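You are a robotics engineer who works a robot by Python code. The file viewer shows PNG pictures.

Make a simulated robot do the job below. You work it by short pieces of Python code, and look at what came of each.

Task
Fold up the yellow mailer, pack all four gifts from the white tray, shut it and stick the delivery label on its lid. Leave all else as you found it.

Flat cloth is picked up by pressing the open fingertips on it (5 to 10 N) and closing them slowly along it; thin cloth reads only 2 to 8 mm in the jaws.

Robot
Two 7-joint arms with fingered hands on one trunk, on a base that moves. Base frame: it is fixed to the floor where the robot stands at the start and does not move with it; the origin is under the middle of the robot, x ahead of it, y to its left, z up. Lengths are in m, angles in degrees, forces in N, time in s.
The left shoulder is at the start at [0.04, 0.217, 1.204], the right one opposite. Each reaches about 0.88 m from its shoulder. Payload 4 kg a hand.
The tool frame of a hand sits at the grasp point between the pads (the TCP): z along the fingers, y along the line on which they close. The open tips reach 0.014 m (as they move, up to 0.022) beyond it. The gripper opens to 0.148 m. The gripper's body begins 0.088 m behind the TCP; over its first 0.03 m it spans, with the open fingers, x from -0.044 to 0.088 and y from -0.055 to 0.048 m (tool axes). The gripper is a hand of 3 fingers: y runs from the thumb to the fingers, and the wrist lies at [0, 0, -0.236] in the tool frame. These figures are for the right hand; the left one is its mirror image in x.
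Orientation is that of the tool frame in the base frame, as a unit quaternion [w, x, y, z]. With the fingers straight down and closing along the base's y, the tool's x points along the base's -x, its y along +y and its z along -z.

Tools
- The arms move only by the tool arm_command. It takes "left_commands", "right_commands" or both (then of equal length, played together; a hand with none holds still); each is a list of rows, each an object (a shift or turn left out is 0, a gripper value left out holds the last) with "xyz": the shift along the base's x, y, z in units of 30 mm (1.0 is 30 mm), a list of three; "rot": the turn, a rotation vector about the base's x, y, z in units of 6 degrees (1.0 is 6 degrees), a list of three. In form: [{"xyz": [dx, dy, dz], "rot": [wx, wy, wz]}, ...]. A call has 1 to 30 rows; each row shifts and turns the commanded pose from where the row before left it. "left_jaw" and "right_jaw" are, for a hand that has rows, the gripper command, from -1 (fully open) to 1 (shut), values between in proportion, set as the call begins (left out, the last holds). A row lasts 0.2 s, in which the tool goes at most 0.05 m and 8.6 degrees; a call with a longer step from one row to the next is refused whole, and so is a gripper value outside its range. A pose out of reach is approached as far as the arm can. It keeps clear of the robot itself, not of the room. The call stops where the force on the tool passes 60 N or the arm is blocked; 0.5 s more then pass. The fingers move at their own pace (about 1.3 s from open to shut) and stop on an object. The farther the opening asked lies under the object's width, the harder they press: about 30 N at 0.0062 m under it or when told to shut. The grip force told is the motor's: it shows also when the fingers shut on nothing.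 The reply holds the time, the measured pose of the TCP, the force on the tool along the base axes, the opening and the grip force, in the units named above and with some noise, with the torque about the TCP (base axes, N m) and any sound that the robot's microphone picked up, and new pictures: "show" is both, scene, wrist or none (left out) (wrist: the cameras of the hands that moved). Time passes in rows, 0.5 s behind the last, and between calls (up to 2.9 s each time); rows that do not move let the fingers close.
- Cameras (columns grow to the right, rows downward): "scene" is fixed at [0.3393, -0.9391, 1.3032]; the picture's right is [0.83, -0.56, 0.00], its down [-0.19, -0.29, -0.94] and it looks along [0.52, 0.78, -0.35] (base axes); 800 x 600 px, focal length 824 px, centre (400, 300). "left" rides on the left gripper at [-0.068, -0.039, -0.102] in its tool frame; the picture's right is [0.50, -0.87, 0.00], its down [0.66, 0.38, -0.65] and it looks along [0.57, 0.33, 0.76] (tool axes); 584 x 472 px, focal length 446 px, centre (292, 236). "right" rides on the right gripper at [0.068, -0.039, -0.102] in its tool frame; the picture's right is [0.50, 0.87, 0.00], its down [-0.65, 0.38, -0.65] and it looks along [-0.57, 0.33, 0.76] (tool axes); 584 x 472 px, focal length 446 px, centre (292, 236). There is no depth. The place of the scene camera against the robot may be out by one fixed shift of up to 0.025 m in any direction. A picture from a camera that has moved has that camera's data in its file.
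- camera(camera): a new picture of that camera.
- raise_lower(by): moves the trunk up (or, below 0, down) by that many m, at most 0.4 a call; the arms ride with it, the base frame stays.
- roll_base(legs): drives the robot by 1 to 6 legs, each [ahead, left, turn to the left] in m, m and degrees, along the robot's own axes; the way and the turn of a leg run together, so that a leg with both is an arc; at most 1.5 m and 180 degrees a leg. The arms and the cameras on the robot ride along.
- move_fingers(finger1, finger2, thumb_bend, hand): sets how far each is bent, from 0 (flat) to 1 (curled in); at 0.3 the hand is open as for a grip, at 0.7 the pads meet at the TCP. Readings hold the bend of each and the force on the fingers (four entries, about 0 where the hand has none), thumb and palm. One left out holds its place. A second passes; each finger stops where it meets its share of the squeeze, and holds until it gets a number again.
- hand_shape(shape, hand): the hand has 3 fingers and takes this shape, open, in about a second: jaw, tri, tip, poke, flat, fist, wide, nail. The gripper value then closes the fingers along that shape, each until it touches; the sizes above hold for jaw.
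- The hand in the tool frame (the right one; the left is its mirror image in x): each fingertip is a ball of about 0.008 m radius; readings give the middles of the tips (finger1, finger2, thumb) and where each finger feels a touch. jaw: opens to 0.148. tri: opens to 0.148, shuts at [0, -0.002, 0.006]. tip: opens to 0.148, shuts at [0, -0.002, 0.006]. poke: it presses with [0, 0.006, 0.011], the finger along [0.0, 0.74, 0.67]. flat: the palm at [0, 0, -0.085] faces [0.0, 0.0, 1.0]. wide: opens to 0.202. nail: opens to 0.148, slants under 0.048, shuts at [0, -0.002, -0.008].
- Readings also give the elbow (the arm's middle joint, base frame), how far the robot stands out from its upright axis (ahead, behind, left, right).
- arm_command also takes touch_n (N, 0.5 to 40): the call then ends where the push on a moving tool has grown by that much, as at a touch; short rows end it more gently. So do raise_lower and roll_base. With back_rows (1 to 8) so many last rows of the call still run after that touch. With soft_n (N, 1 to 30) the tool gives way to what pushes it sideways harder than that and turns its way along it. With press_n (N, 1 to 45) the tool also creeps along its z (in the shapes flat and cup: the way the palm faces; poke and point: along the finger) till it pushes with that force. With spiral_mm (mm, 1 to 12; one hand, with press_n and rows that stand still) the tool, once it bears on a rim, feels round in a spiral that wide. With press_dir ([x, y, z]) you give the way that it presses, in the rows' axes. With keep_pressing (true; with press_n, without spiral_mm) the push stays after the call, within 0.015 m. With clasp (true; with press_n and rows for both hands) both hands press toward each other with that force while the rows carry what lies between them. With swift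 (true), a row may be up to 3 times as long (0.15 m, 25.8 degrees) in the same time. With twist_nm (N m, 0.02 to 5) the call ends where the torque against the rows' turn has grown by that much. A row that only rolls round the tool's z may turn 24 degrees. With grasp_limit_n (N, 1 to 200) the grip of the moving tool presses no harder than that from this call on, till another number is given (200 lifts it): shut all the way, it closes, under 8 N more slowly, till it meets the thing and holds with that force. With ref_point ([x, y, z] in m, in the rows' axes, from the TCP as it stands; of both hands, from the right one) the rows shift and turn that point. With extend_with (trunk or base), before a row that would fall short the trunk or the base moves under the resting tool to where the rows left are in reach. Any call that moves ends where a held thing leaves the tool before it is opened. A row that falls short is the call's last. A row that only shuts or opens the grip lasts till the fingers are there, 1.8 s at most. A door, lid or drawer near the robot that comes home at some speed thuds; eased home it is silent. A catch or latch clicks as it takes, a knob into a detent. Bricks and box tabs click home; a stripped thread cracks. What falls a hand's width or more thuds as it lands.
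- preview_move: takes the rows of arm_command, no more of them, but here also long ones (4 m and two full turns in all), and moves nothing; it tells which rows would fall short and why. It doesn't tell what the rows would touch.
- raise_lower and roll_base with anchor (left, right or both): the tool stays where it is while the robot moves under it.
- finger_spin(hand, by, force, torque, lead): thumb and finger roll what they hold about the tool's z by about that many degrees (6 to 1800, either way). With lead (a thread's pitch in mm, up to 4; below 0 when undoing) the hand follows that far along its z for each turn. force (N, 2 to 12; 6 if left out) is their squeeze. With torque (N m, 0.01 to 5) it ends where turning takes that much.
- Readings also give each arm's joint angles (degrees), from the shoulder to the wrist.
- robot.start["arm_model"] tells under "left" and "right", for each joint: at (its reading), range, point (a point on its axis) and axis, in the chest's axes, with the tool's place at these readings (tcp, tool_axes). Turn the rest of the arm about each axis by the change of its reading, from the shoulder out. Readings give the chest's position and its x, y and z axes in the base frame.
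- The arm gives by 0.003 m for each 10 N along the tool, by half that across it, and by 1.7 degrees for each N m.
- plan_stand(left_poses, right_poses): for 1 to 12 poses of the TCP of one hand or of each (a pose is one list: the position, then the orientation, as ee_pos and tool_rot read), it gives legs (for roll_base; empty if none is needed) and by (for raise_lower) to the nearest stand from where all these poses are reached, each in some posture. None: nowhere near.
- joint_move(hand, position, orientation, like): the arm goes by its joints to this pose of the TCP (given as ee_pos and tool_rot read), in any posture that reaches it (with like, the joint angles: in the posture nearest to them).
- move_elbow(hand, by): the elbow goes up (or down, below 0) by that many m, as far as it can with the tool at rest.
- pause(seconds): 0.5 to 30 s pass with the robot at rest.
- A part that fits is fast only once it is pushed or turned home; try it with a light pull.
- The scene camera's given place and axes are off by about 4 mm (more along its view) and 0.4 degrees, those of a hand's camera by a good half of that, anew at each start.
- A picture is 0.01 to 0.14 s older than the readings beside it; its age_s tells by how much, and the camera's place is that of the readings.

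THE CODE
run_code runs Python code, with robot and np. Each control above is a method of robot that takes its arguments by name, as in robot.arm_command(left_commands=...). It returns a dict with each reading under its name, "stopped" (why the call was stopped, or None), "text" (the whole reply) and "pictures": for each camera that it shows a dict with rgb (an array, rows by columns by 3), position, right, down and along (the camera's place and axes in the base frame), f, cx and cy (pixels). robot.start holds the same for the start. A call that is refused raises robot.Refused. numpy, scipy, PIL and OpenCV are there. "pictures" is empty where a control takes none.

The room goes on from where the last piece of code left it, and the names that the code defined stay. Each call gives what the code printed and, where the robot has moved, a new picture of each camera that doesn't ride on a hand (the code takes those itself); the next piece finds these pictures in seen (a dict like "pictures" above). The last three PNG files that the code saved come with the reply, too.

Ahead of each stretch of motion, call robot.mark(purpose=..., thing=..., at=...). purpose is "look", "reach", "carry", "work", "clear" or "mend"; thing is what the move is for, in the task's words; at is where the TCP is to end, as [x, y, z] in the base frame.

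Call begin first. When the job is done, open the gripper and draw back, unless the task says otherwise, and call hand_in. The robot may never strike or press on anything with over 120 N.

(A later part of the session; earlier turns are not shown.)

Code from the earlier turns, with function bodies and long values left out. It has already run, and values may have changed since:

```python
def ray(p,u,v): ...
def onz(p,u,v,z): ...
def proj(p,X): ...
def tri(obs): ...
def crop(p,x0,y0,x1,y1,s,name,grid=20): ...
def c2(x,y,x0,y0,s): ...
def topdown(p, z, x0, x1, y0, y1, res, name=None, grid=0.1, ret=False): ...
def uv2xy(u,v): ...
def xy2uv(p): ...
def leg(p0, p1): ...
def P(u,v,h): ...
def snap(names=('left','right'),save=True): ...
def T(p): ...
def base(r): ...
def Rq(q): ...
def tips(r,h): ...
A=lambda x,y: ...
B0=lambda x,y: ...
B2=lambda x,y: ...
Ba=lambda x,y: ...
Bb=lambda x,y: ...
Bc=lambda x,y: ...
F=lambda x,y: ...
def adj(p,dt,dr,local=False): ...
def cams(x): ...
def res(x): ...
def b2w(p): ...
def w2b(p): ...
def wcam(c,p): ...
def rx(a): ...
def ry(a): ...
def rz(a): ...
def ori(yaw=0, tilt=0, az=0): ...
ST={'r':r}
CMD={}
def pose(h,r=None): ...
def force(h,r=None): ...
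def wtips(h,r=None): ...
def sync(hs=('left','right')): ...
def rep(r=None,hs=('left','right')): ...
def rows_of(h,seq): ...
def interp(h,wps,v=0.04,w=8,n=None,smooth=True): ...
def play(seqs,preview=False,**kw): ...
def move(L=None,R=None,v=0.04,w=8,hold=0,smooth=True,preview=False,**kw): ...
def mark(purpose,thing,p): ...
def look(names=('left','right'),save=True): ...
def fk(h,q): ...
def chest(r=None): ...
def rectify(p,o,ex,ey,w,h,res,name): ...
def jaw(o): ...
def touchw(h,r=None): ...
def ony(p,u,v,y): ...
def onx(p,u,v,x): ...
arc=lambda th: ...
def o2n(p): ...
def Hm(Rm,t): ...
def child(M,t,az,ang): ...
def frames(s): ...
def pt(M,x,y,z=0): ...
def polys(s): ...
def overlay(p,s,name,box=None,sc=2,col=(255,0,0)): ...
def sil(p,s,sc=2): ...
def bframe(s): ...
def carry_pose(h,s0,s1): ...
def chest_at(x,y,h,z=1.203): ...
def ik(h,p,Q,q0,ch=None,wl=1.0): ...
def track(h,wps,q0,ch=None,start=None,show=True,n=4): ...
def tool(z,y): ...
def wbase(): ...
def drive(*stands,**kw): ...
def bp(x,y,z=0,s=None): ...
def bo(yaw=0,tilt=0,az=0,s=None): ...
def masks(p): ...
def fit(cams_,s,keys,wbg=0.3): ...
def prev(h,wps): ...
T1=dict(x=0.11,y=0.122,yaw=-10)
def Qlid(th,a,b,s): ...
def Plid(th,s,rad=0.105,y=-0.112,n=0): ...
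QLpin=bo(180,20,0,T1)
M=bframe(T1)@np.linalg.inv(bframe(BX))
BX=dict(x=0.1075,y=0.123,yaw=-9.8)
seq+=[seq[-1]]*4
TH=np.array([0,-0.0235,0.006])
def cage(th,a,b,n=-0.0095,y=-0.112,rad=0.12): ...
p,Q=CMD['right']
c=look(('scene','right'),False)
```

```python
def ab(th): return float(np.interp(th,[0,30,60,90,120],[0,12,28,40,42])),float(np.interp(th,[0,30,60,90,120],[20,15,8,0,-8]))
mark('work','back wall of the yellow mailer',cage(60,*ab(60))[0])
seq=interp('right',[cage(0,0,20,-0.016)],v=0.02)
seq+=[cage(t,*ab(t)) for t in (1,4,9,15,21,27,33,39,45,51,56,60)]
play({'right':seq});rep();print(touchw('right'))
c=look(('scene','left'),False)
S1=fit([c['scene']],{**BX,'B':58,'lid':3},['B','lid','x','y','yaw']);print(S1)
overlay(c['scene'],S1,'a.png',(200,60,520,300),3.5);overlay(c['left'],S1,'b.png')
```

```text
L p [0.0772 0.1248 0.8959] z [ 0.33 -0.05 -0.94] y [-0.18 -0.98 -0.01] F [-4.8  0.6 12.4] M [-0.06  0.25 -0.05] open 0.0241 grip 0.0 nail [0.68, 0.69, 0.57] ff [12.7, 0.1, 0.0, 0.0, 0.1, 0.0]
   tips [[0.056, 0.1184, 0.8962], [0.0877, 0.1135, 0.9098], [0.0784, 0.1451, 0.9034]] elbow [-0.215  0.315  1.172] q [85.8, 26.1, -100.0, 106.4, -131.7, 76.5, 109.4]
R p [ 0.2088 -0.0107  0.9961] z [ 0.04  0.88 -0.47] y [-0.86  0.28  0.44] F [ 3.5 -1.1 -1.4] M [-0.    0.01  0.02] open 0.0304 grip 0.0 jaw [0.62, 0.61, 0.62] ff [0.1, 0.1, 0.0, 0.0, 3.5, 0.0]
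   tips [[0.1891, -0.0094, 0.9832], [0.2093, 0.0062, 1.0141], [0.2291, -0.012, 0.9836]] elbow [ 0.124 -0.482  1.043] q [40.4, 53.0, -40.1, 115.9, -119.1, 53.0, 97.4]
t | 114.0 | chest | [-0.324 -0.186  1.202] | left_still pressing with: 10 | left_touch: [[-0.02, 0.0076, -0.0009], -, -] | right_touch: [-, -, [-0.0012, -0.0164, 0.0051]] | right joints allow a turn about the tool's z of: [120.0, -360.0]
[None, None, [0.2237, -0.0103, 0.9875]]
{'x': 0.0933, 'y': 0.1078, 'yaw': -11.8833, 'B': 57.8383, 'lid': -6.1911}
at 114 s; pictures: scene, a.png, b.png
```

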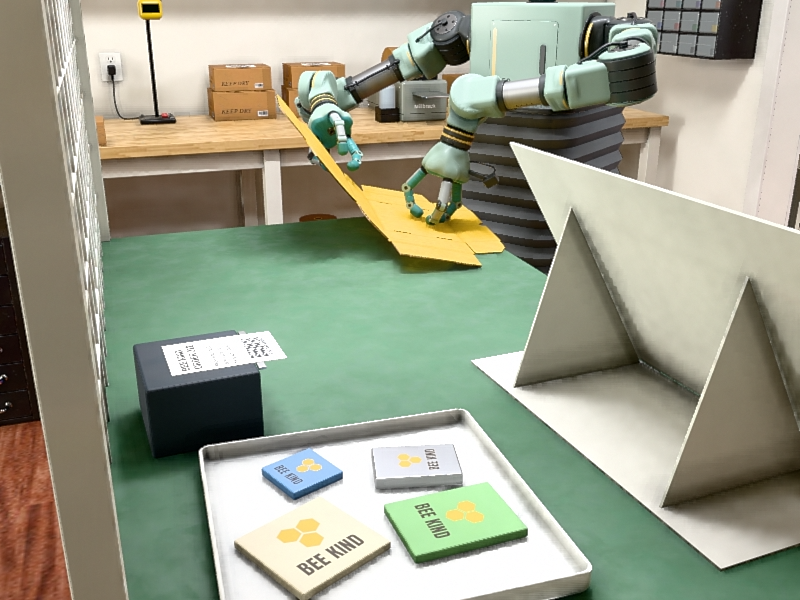

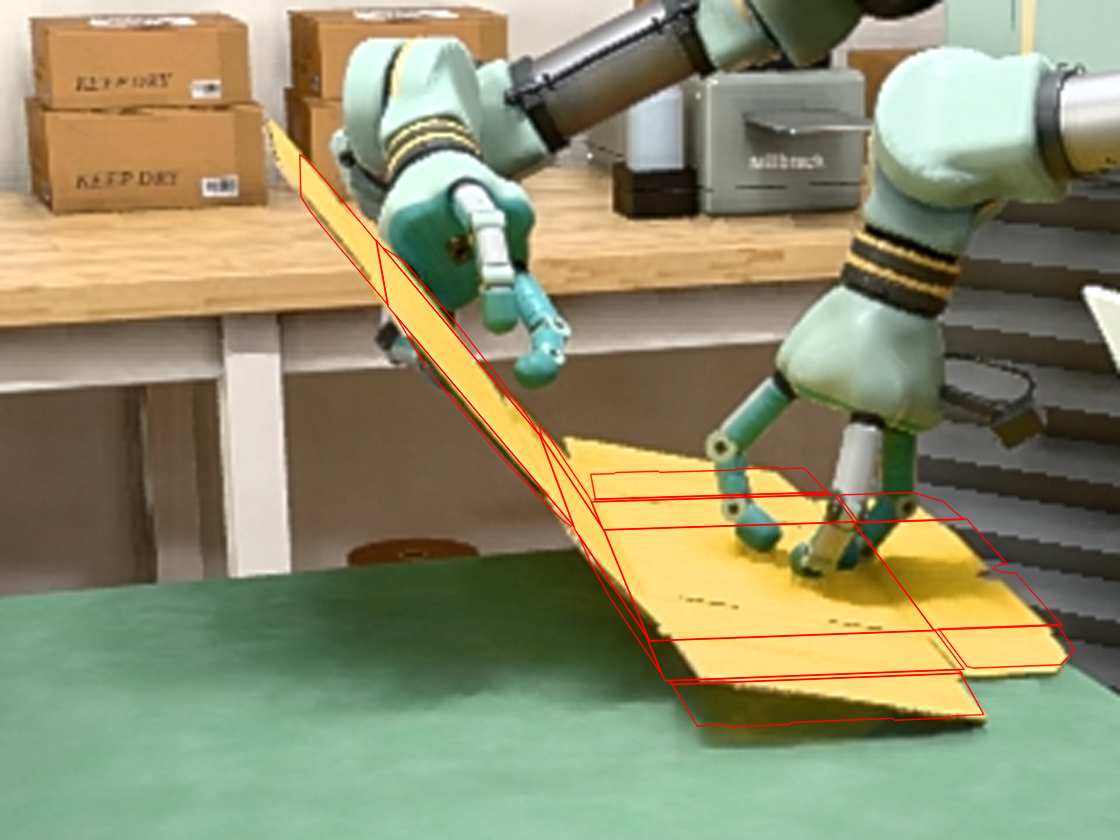

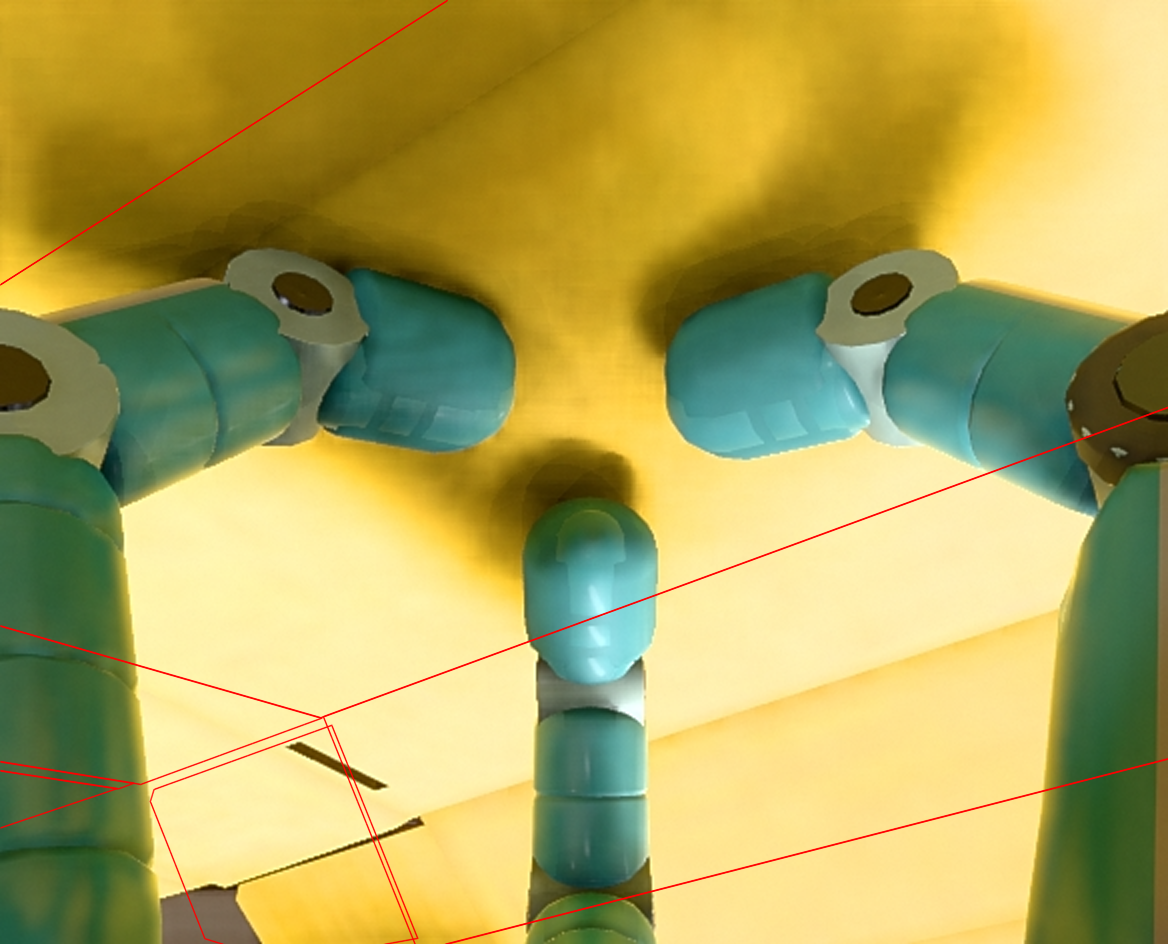

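```python
mark('mend','back wall of the yellow mailer',cage(26,*ab(26))[0])
play({'right':[cage(t,*ab(t)) for t in (57,51,44,37,31,26)]});rep();print(touchw('right'),touchw('left'))
c=look(('scene','left'),False)
S1=fit([c['scene']],{**BX,'B':26,'lid':2},['B','lid','x','y','yaw']);print(S1)
overlay(c['scene'],S1,'a.png',(200,100,520,300),3.5);overlay(c['left'],S1,'b.png')
```

```text
L p [0.0789 0.1253 0.891 ] z [ 0.33 -0.05 -0.94] y [-0.18 -0.98 -0.01] F [0.  0.  5.7] M [-0.01  0.16 -0.06] open 0.0252 grip 0.2 nail [0.68, 0.69, 0.57] ff [5.5, 0.0, 0.0, 0.1, 0.0, 0.1]
   tips [[0.0577, 0.1178, 0.8925], [0.0894, 0.1139, 0.905], [0.0801, 0.1455, 0.8985]] elbow [-0.21   0.314  1.17 ] q [85.4, 26.0, -100.1, 106.3, -132.5, 76.1, 109.8]
R p [ 0.2601 -0.0166  0.949 ] z [ 0.12  0.94 -0.32] y [-0.41  0.34  0.84] F [-0.3  0.3 -0.3] M [0.   0.02 0.03] open 0.0306 grip 0.1 jaw [0.62, 0.61, 0.61] ff [0.0, 0.1, 0.1, 0.0, 0.9, 0.0]
   tips [[0.2384, -0.0073, 0.9484], [0.2745, -0.0058, 0.966], [0.2709, -0.019, 0.9264]] elbow [ 0.086 -0.478  0.981] q [26.8, 46.8, -28.8, 103.9, -107.8, 41.8, 112.1]
t | 115.9 | chest | [-0.323 -0.186  1.201] | left_still pressing with: 10 | left_touch: [[-0.0244, 0.0083, -0.0017], -, -] | right_touch: [-, -, [-0.0001, -0.017, 0.0043]] | right joints allow a turn about the tool's z of: [110.0, -290.0]
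[None, None, [0.2677, -0.0184, 0.9333]] [[0.0543, 0.1213, 0.8844], None, None]
{'x': 0.1076, 'y': 0.1196, 'yaw': -10.7139, 'B': 26.9471, 'lid': -2.3408}
at 116 s; pictures: scene, a.png, b.png
```

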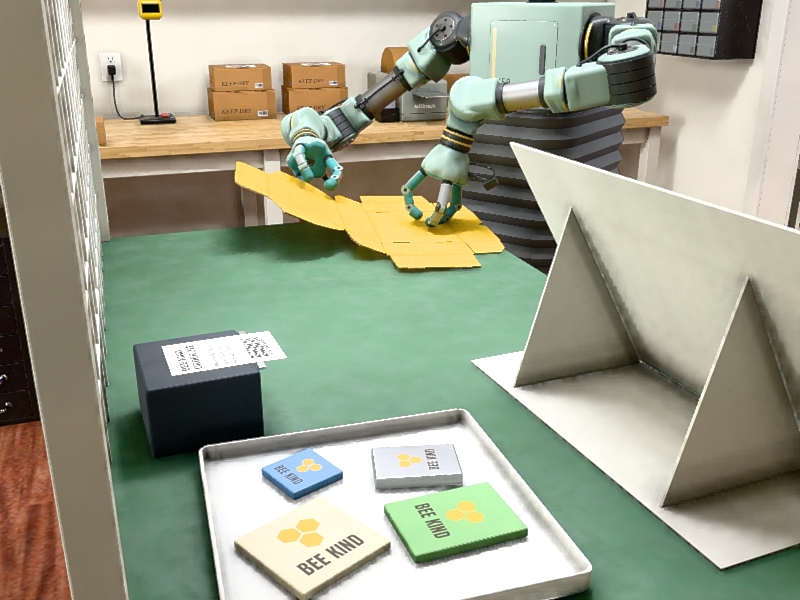

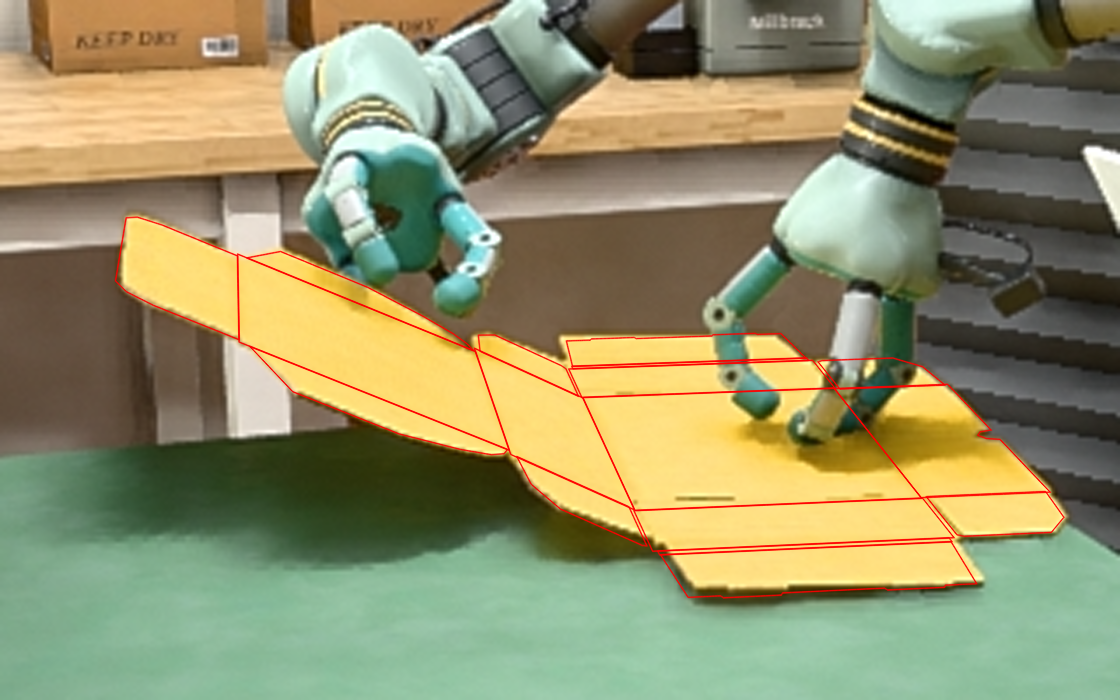

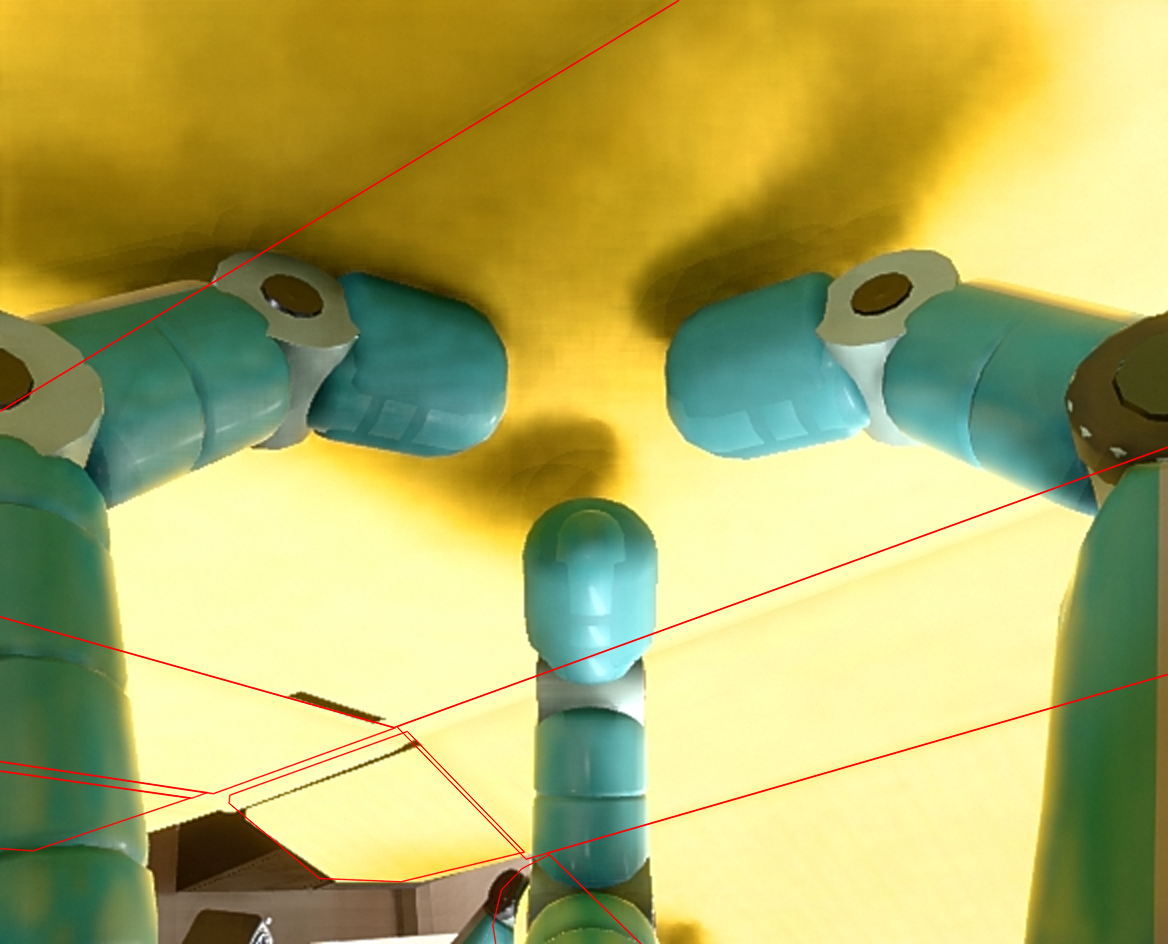

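```python
BX=dict(x=0.1078,y=0.122,yaw=-10.1)
sync(['left']);p,Q=CMD['left']
Qn=bo(152,42,0);J=np.array([-0.0355,0.0205,-0.0135])  # finger1's last knuckle
pn=bp(-0.028,0.0,0.012)-Qn@J
mark('work','yellow mailer (hold its base down)',pn)
seq=interp('left',[(p+[0.004,0,0.006],Q),(pn+[0,0,0.003],Qn)],v=0.012,w=7)
play({'left':seq})
play({'left':[(pn+[0,0,-0.003],Qn)]*7},press_n=24,press_dir=[0,0,-1],keep_pressing=True);rep();print(touchw('left'))
c=look(('scene','left'),False)
S1=fit([c['scene'],c['left']],{**BX,'B':26,'lid':0},['B','lid','x','y','yaw']);print(S1)
overlay(c['scene'],S1,'a.png',(200,100,520,300),3.5);overlay(c['left'],S1,'b.png')
```

```text
L p [0.1167 0.1217 0.9031] z [ 0.65 -0.12 -0.75] y [-0.51 -0.81 -0.31] F [-6.   0.6 27.4] M [0.14 1.17 0.02] open 0.0237 grip 0.2 nail [0.71, 0.69, 0.57] ff [27.6, 0.0, 0.0, 0.0, 0.1, 0.0]
   tips [[0.0989, 0.1246, 0.8998], [0.1155, 0.1059, 0.9166], [0.1221, 0.1388, 0.9153]] elbow [-0.239  0.33   1.145] q [80.6, 30.9, -100.9, 110.7, -150.8, 56.4, 99.8]
R p [ 0.2578 -0.0154  0.9489] z [ 0.13  0.94 -0.32] y [-0.41  0.34  0.84] F [ 0.3  0.2 -1.8] M [ 0.01  0.   -0.02] open 0.0301 grip 0.0 jaw [0.62, 0.61, 0.62] ff [0.0, 0.0, 0.0, 0.1, 1.7, 0.0]
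   tips [[0.2362, -0.006, 0.9482], [0.2722, -0.0046, 0.9659], [0.2685, -0.0179, 0.9275]] elbow [ 0.085 -0.476  0.982] q [26.9, 46.5, -29.1, 103.3, -107.7, 41.8, 111.6]
t | 120.0 | chest | [-0.326 -0.188  1.203] | left_mean force: [5.14, -2.03, 21.26] | left_still pressing with: 24 | left_touch: [[-0.0369, 0.0211, -0.0101], -, -] | right_mean force: [-0.71, 0.4, -1.71] | right_touch: [-, -, [-0.0007, -0.0181, 0.0053]] | left joints allow a turn about the tool's z of: [310.0, -110.0]
[[0.0785, 0.1273, 0.8828], None, None]
{'x': 0.1091, 'y': 0.1232, 'yaw': -10.4261, 'B': 26.6328, 'lid': 0.3485}
at 120 s; pictures: scene, a.png, b.png
```

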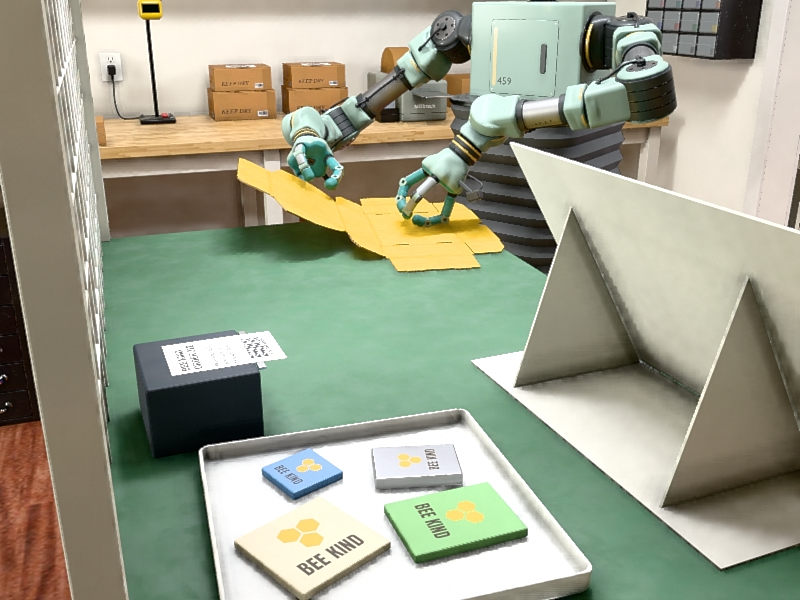

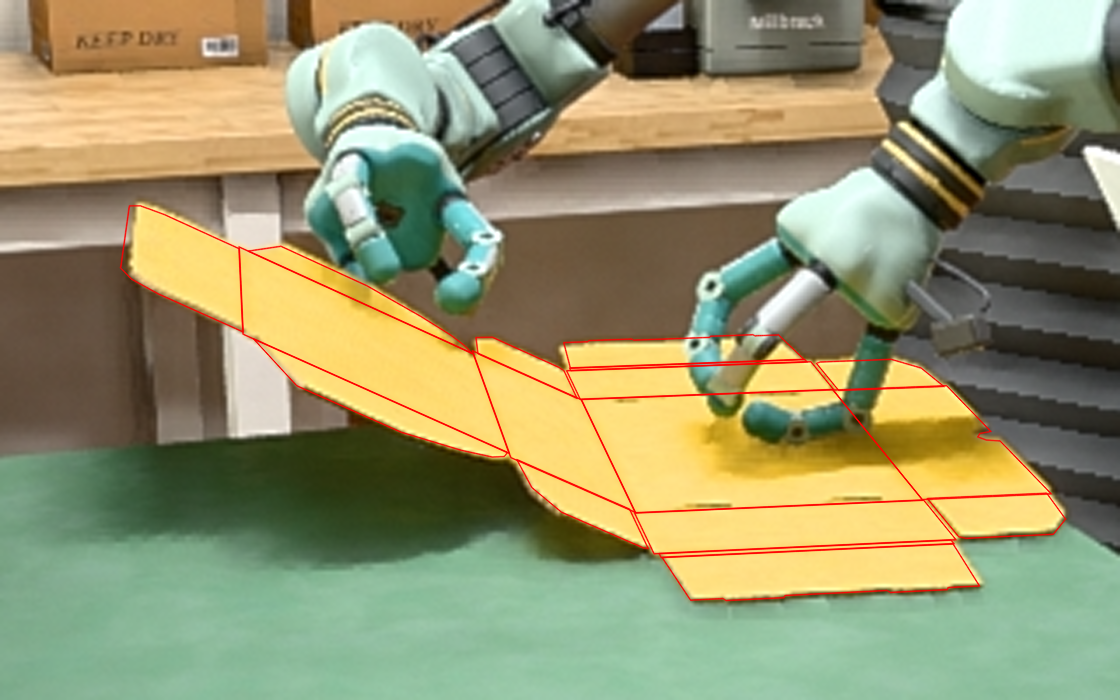

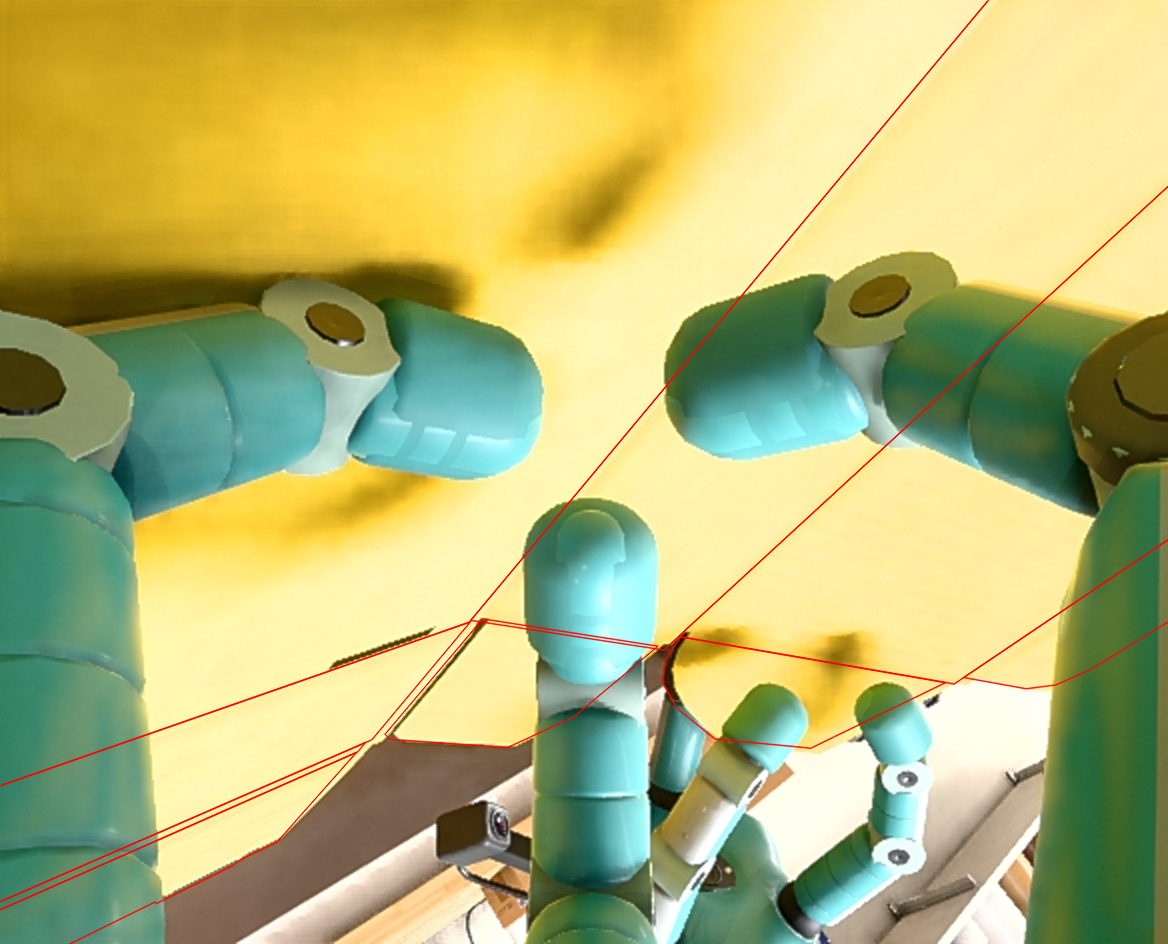

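```python
BX=dict(x=0.1088,y=0.123,yaw=-10.3)
mark('work','back wall of the yellow mailer',cage(108,*ab(108))[0])
play({'right':[cage(t,*ab(t)) for t in list(np.arange(29,106,5.5))+[108]]});rep();print(touchw('right'),touchw('left'))
c=look(('scene','left'),False)
S1=fit([c['scene']],{**BX,'B':102,'lid':10},['B','lid','x','y','yaw']);print(S1)
overlay(c['scene'],S1,'a.png',(280,30,560,290),4);overlay(c['left'],S1,'b.png')
```

```text
L p [0.1186 0.1211 0.9059] z [ 0.65 -0.12 -0.75] y [-0.5  -0.81 -0.31] F [-1.  -0.7 24.1] M [0.14 0.99 0.02] open 0.0245 grip 0.1 nail [0.69, 0.69, 0.57] ff [24.2, 0.0, 0.0, 0.0, 0.0, 0.1]
   tips [[0.099, 0.1238, 0.8987], [0.1173, 0.1054, 0.9194], [0.1239, 0.1382, 0.9181]] elbow [-0.239  0.33   1.145] q [81.0, 30.9, -100.6, 111.0, -150.8, 56.7, 99.9]
R p [0.1081 0.0024 0.9996] z [ 0.26  0.72 -0.65] y [-0.96  0.11 -0.26] F [ 1.5 -0.7  0.7] M [ 0.03  0.02 -0.04] open 0.0298 grip 0.0 jaw [0.62, 0.61, 0.62] ff [0.0, 0.0, 0.1, 0.1, 1.3, 0.0]
   tips [[0.1008, -0.0053, 0.9785], [0.0959, 0.0226, 1.007], [0.132, 0.0042, 1.002]] elbow [ 0.17  -0.348  1.329] q [118.3, 35.0, -139.8, 140.5, 28.4, -55.4, 13.3]
t | 125.9 | chest | [-0.326 -0.187  1.201] | left_still pressing with: 24 | left_touch: [[-0.0394, 0.0238, -0.0086], -, -] | right_touch: [-, -, [-0.0003, -0.0156, 0.007]] | right joints allow a turn about the tool's z of: [200.0, -190.0]
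[None, None, [0.1249, 0.0059, 0.9993]] [[0.0787, 0.1259, 0.8819], None, None]
{'x': 0.1096, 'y': 0.1224, 'yaw': -9.5941, 'B': 102.5008, 'lid': 10.6027}
at 126 s; pictures: scene, a.png, b.png
```

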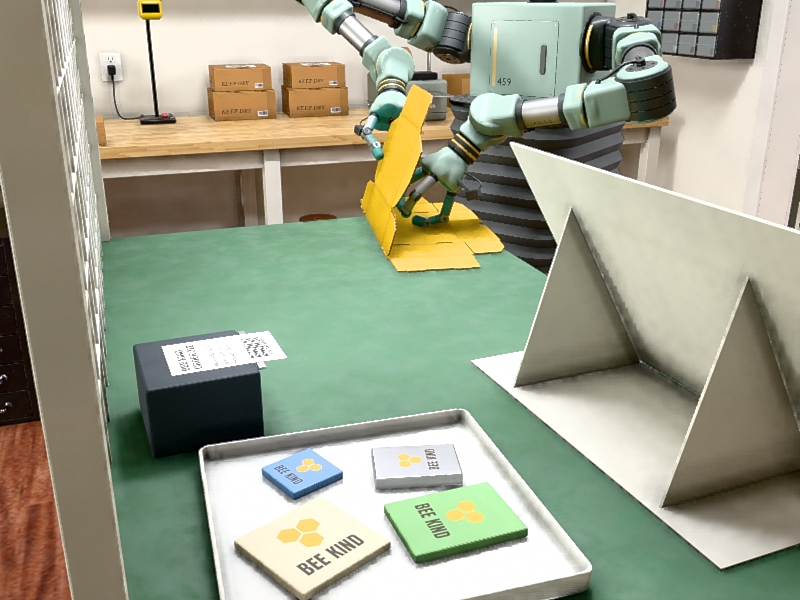

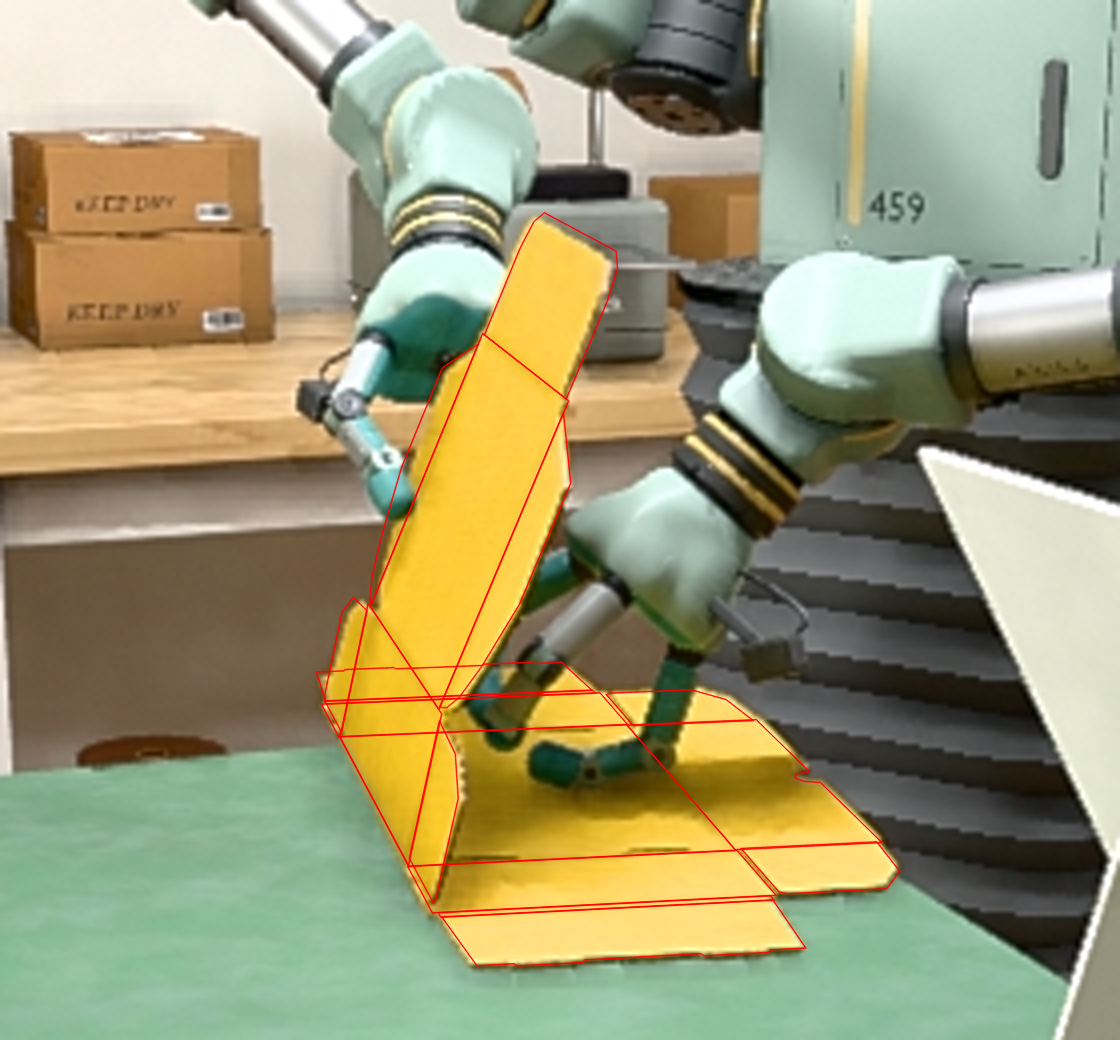

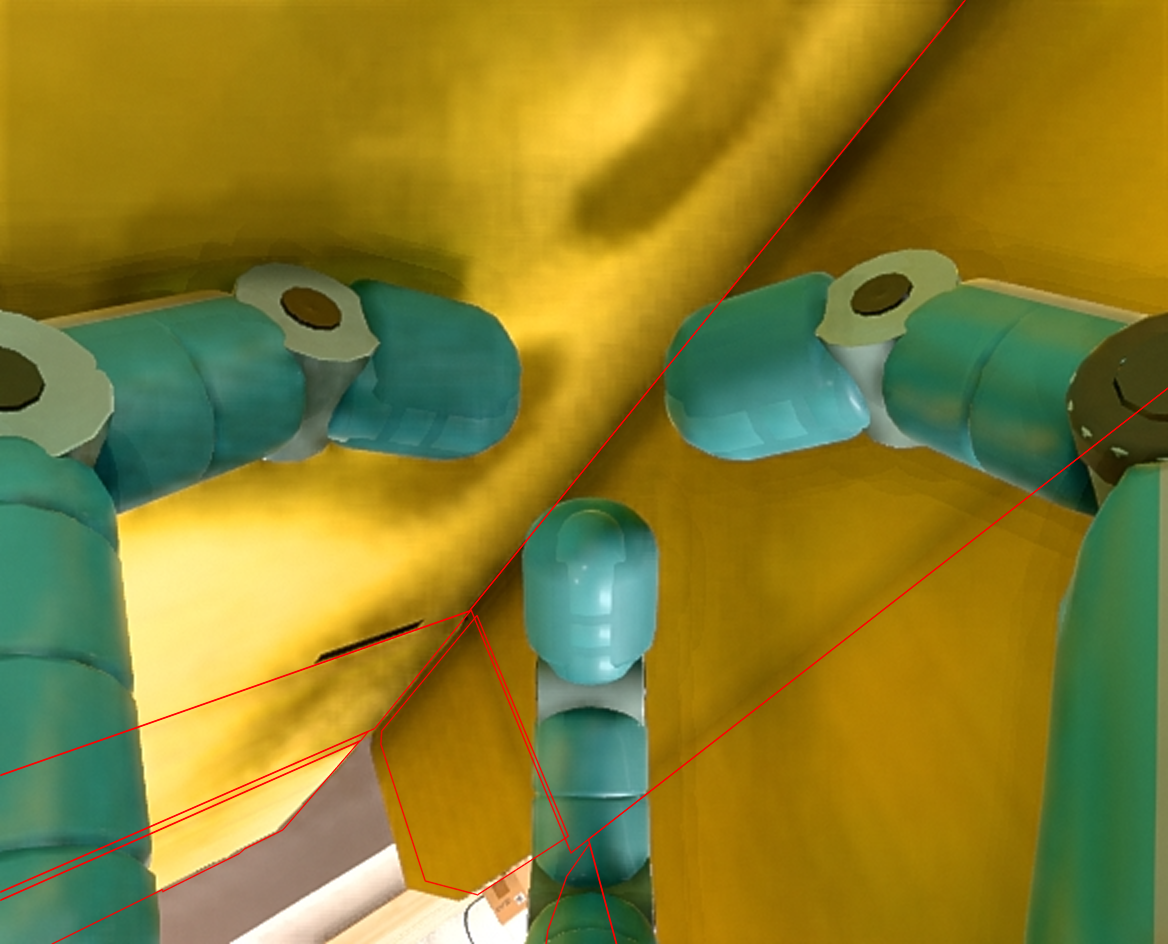

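```python
BX=dict(x=0.109,y=0.123,yaw=-10.1)
def cg(t): 
    p,Q=cage(t,*ab(min(t,112)))
    if t>112:
        Q=Qlid(112,*ab(112),BX);p=Plid(t,BX,0.12,-0.112,-0.0095)-Q@TH
    return p,Q
mark('work','back wall of the yellow mailer',cg(121)[0])
play({'right':[cg(t) for t in (111,114,117,119,121,121,121)]},touch_n=6);rep();print(touchw('right'),touchw('left'))
c=look(('scene',),False)
S1=fit([c['scene']],{**BX,'B':115,'lid':10},['B','lid']);print(S1)
overlay(c['scene'],S1,'a.png',(280,30,560,290),4)
```

```text
L p [0.1187 0.1211 0.9058] z [ 0.65 -0.12 -0.75] y [-0.5  -0.81 -0.31] F [ 0.7 -0.2 24.1] M [0.11 0.95 0.02] open 0.0247 grip 0.1 nail [0.69, 0.69, 0.57] ff [23.7, 0.1, 0.0, 0.0, 0.1, 0.1]
   tips [[0.0993, 0.1245, 0.8988], [0.1174, 0.1053, 0.9193], [0.124, 0.1381, 0.918]] elbow [-0.24   0.33   1.149] q [80.6, 30.8, -100.7, 110.8, -151.1, 56.5, 100.0]
R p [0.0832 0.0072 0.9872] z [ 0.28  0.71 -0.65] y [-0.95  0.09 -0.31] F [ 0.4 -0.6  0.1] M [ 0.04 -0.03 -0.02] open 0.0294 grip 0.1 jaw [0.62, 0.61, 0.62] ff [0.0, 0.0, 0.0, 0.0, 1.5, 0.1]
   tips [[0.0771, -0.001, 0.9659], [0.0702, 0.0273, 0.9936], [0.106, 0.0097, 0.9898]] elbow [ 0.184 -0.328  1.292] q [109.3, 34.2, -131.4, 143.6, 35.1, -69.3, 10.5]
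t | 128.7 | chest | [-0.326 -0.188  1.205] | left_mean force: [0.63, 0.38, 23.85] | left_still pressing with: 24 | left_touch: [[-0.0393, 0.0231, -0.0083], -, -] | right_mean force: [-1.32, 0.42, 0.9] | right_touch: [-, -, [0.0013, -0.0158, 0.008]] | right joints allow a turn about the tool's z of: [200.0, -200.0]
[None, None, [0.1006, 0.0106, 0.986]] [[0.0794, 0.1263, 0.8819], None, None]
{'x': 0.109, 'y': 0.123, 'yaw': -10.1, 'B': 118.3772, 'lid': 6.3951}
at 129 s; pictures: scene, a.png
```

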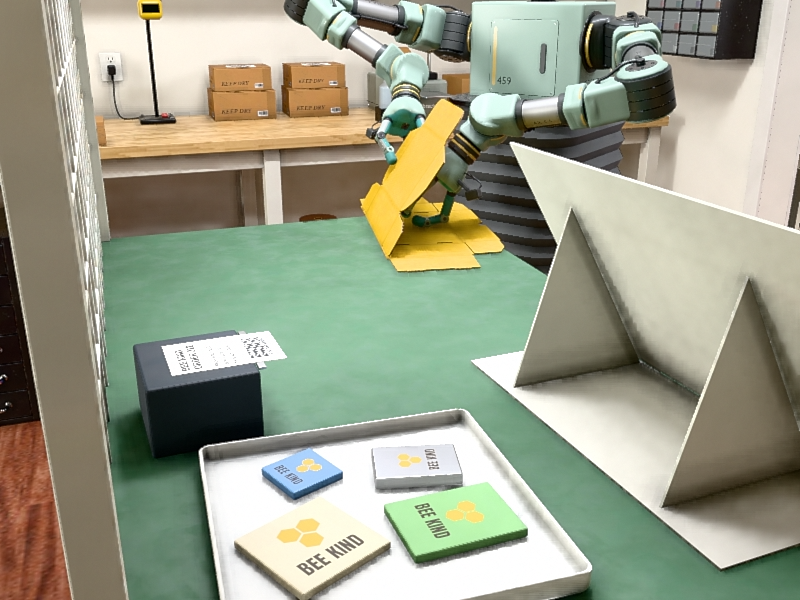

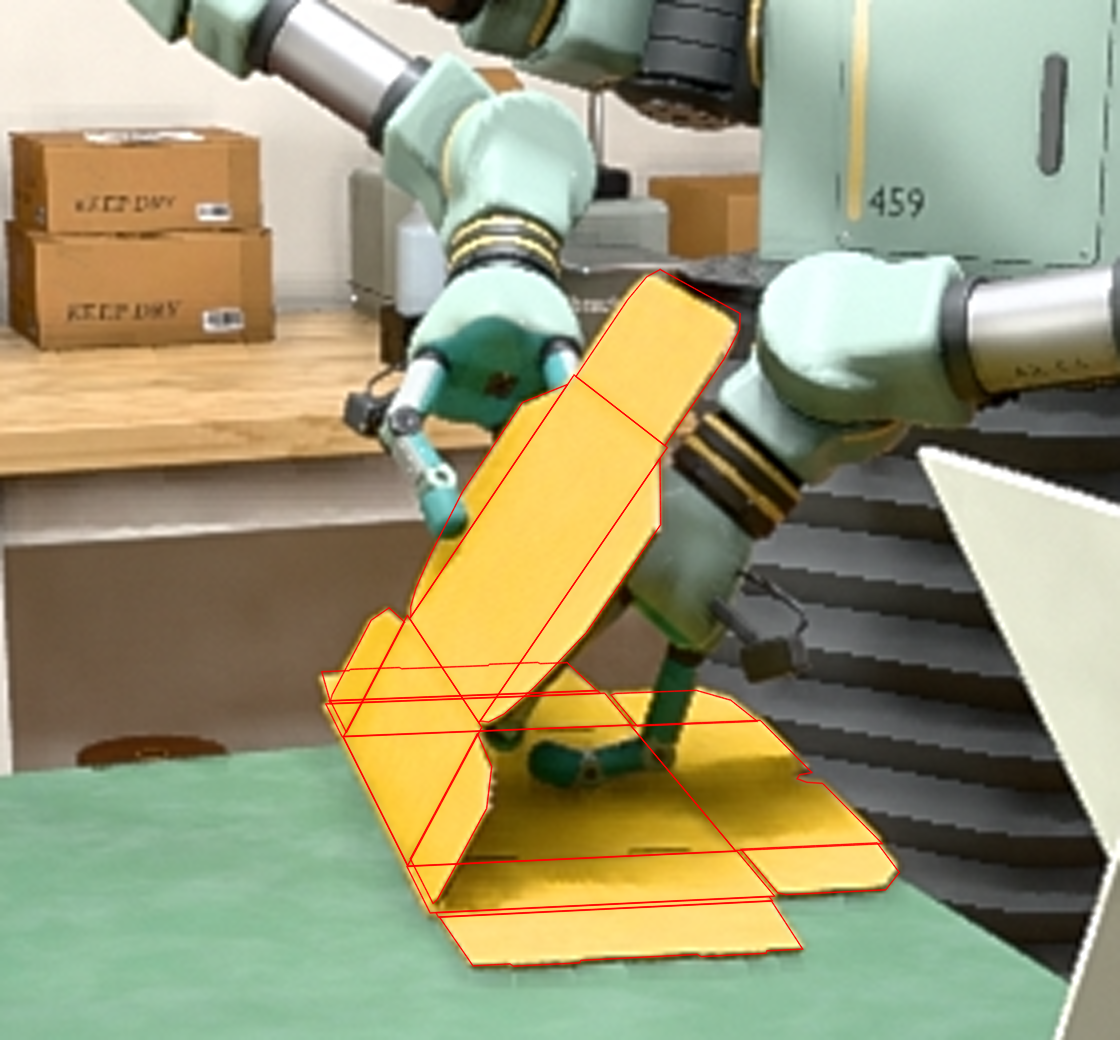

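```python
mark('clear','back wall of the yellow mailer',cg(94)[0])
Qk=CMD['right'][1]
def cgk(t,Q): return Plid(t,BX,0.12,-0.112,-0.0095)-Q@TH,Q
play({'right':[cgk(t,Qlid(t,*ab(t),BX) if t<112 else Qk) for t in (118,112,106,100,95)]});rep(hs=['right']);print(touchw('right'))
c=look(('scene',),False)
S1=fit([c['scene']],{**BX,'B':97,'lid':2},['B','lid']);print(S1)
overlay(c['scene'],S1,'a.png',(280,30,560,290),4)
```

```text
R p [0.1341 0.0012 1.0079] z [ 0.17  0.75 -0.64] y [-0.98  0.16 -0.08] F [ 1.3  0.3 -0.5] M [ 0.02 -0.   -0.01] open 0.0289 grip 0.0 jaw [0.62, 0.61, 0.62] ff [0.0, 0.1, 0.0, 0.0, 0.6, 0.1]
   tips [[0.1229, -0.0049, 0.988], [0.1242, 0.0212, 1.0186], [0.1596, 0.0038, 1.0048]] elbow [ 0.181 -0.415  1.277] q [109.7, 48.2, -126.0, 133.9, 41.1, -42.6, -8.1]
t | 130.3 | chest | [-0.326 -0.189  1.204] | left_still pressing with: 24 | left_touch: [[-0.0392, 0.0216, -0.0094], -, -] | right_touch: [-, -, [0.0, -0.0171, 0.0066]] | right joints allow a turn about the tool's z of: [210.0, -190.0]
[None, None, [0.1521, 0.0035, 1.005]]
{'x': 0.109, 'y': 0.123, 'yaw': -10.1, 'B': 92.5645, 'lid': 5.6592}
at 130 s; pictures: scene, a.png
```

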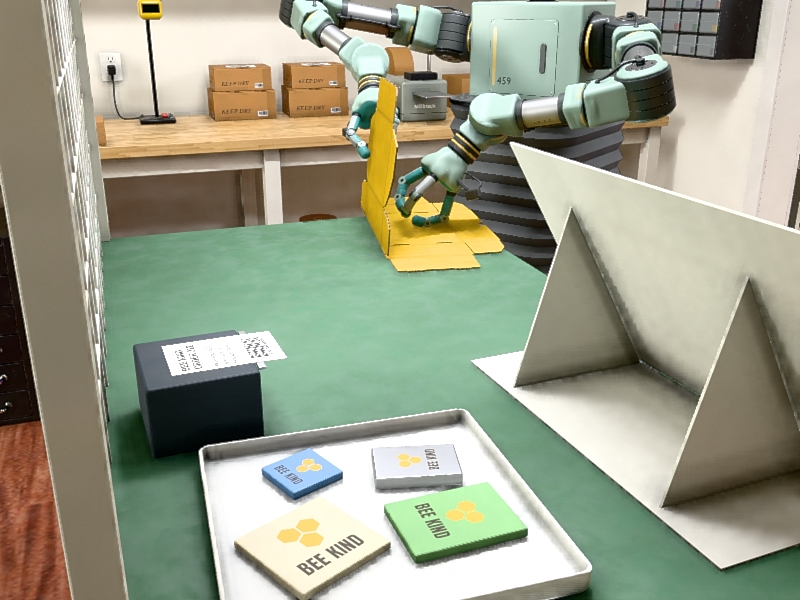

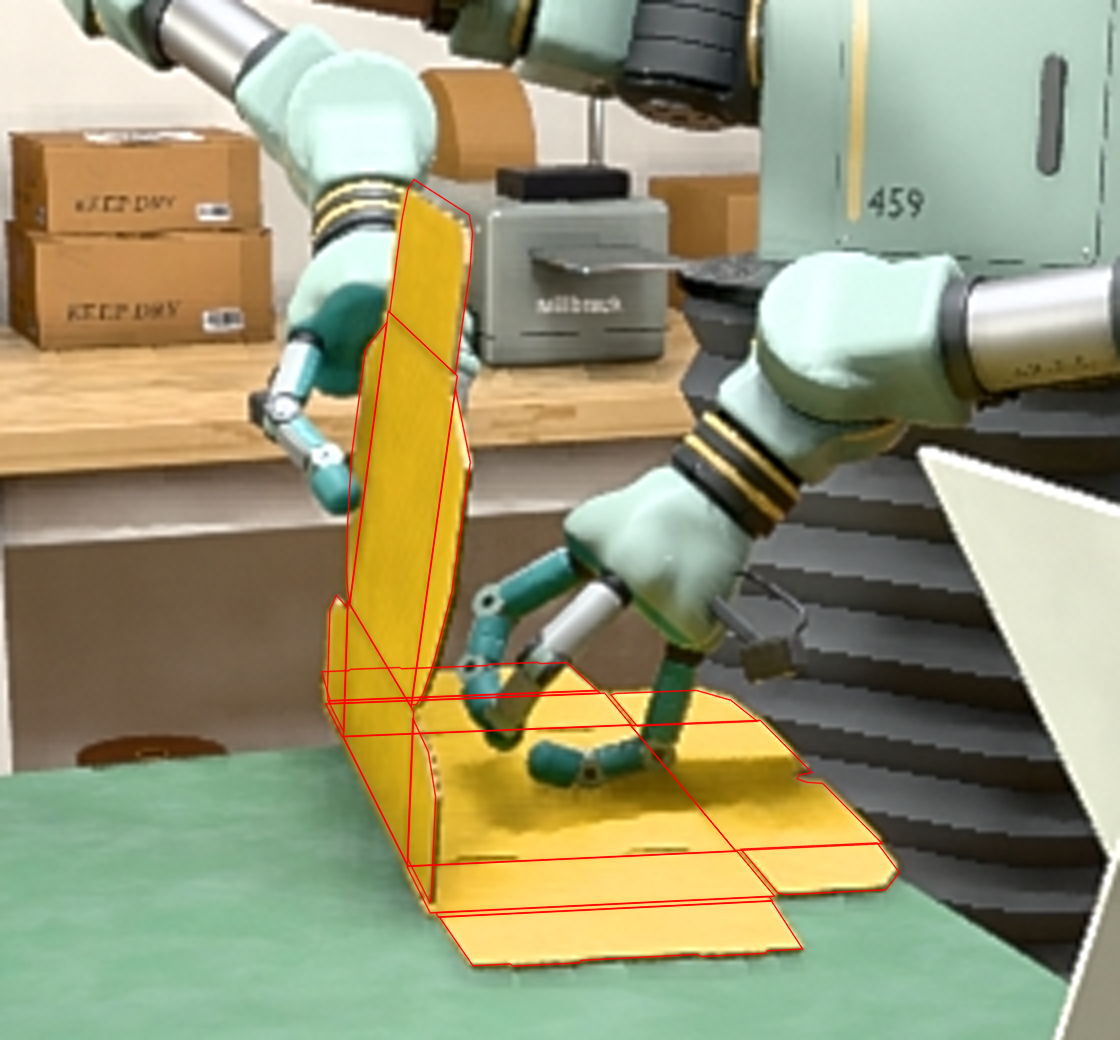

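```python
p,Q=cage(84,*ab(84))
mark('clear','back wall of the yellow mailer',p)
move(R=[(p,Q)],v=0.008,w=4,hold=2,right_jaw=jaw(0.085));rep(hs=['right']);print(touchw('right'),ST['r']['right_fingertips'])
c=look(('scene',),False)
S1=fit([c['scene']],{**BX,'B':77,'lid':2},['B','lid']);print(S1)
overlay(c['scene'],S1,'a.png',(280,30,560,290),4)
```

```text
R p [ 0.1572 -0.0043  1.0073] z [ 0.11  0.79 -0.61] y [-0.98  0.2   0.09] F [-0.4  0.2 -1.1] M [0.03 0.01 0.  ] open 0.085 grip 0.1 jaw [0.47, 0.47, 0.47] ff [0.1, 0.0, 0.1, 0.0, 0.2, 0.0]
   tips [[0.1248, -0.0205, 0.9711], [0.1412, 0.0307, 1.0398], [0.206, -0.0096, 0.9999]] elbow [ 0.175 -0.442  1.268] q [108.9, 52.7, -126.6, 128.1, 41.7, -29.0, -12.4]
t | 131.9 | chest | [-0.326 -0.188  1.204] | left_mean force: [0.07, 0.32, 23.82] | left_still pressing with: 24 | left_touch: [[-0.0401, 0.0229, -0.0097], -, -] | right_mean force: [-0.16, 0.12, 0.14] | right joints allow a turn about the tool's z of: [210.0, -200.0]
None [[0.0441, 0.0253, 0.0058], [-0.0431, 0.0253, 0.0062], [-0.0002, -0.0494, 0.0055]]
{'x': 0.109, 'y': 0.123, 'yaw': -10.1, 'B': 71.6812, 'lid': 4.3778}
at 132 s; pictures: scene, a.png
```

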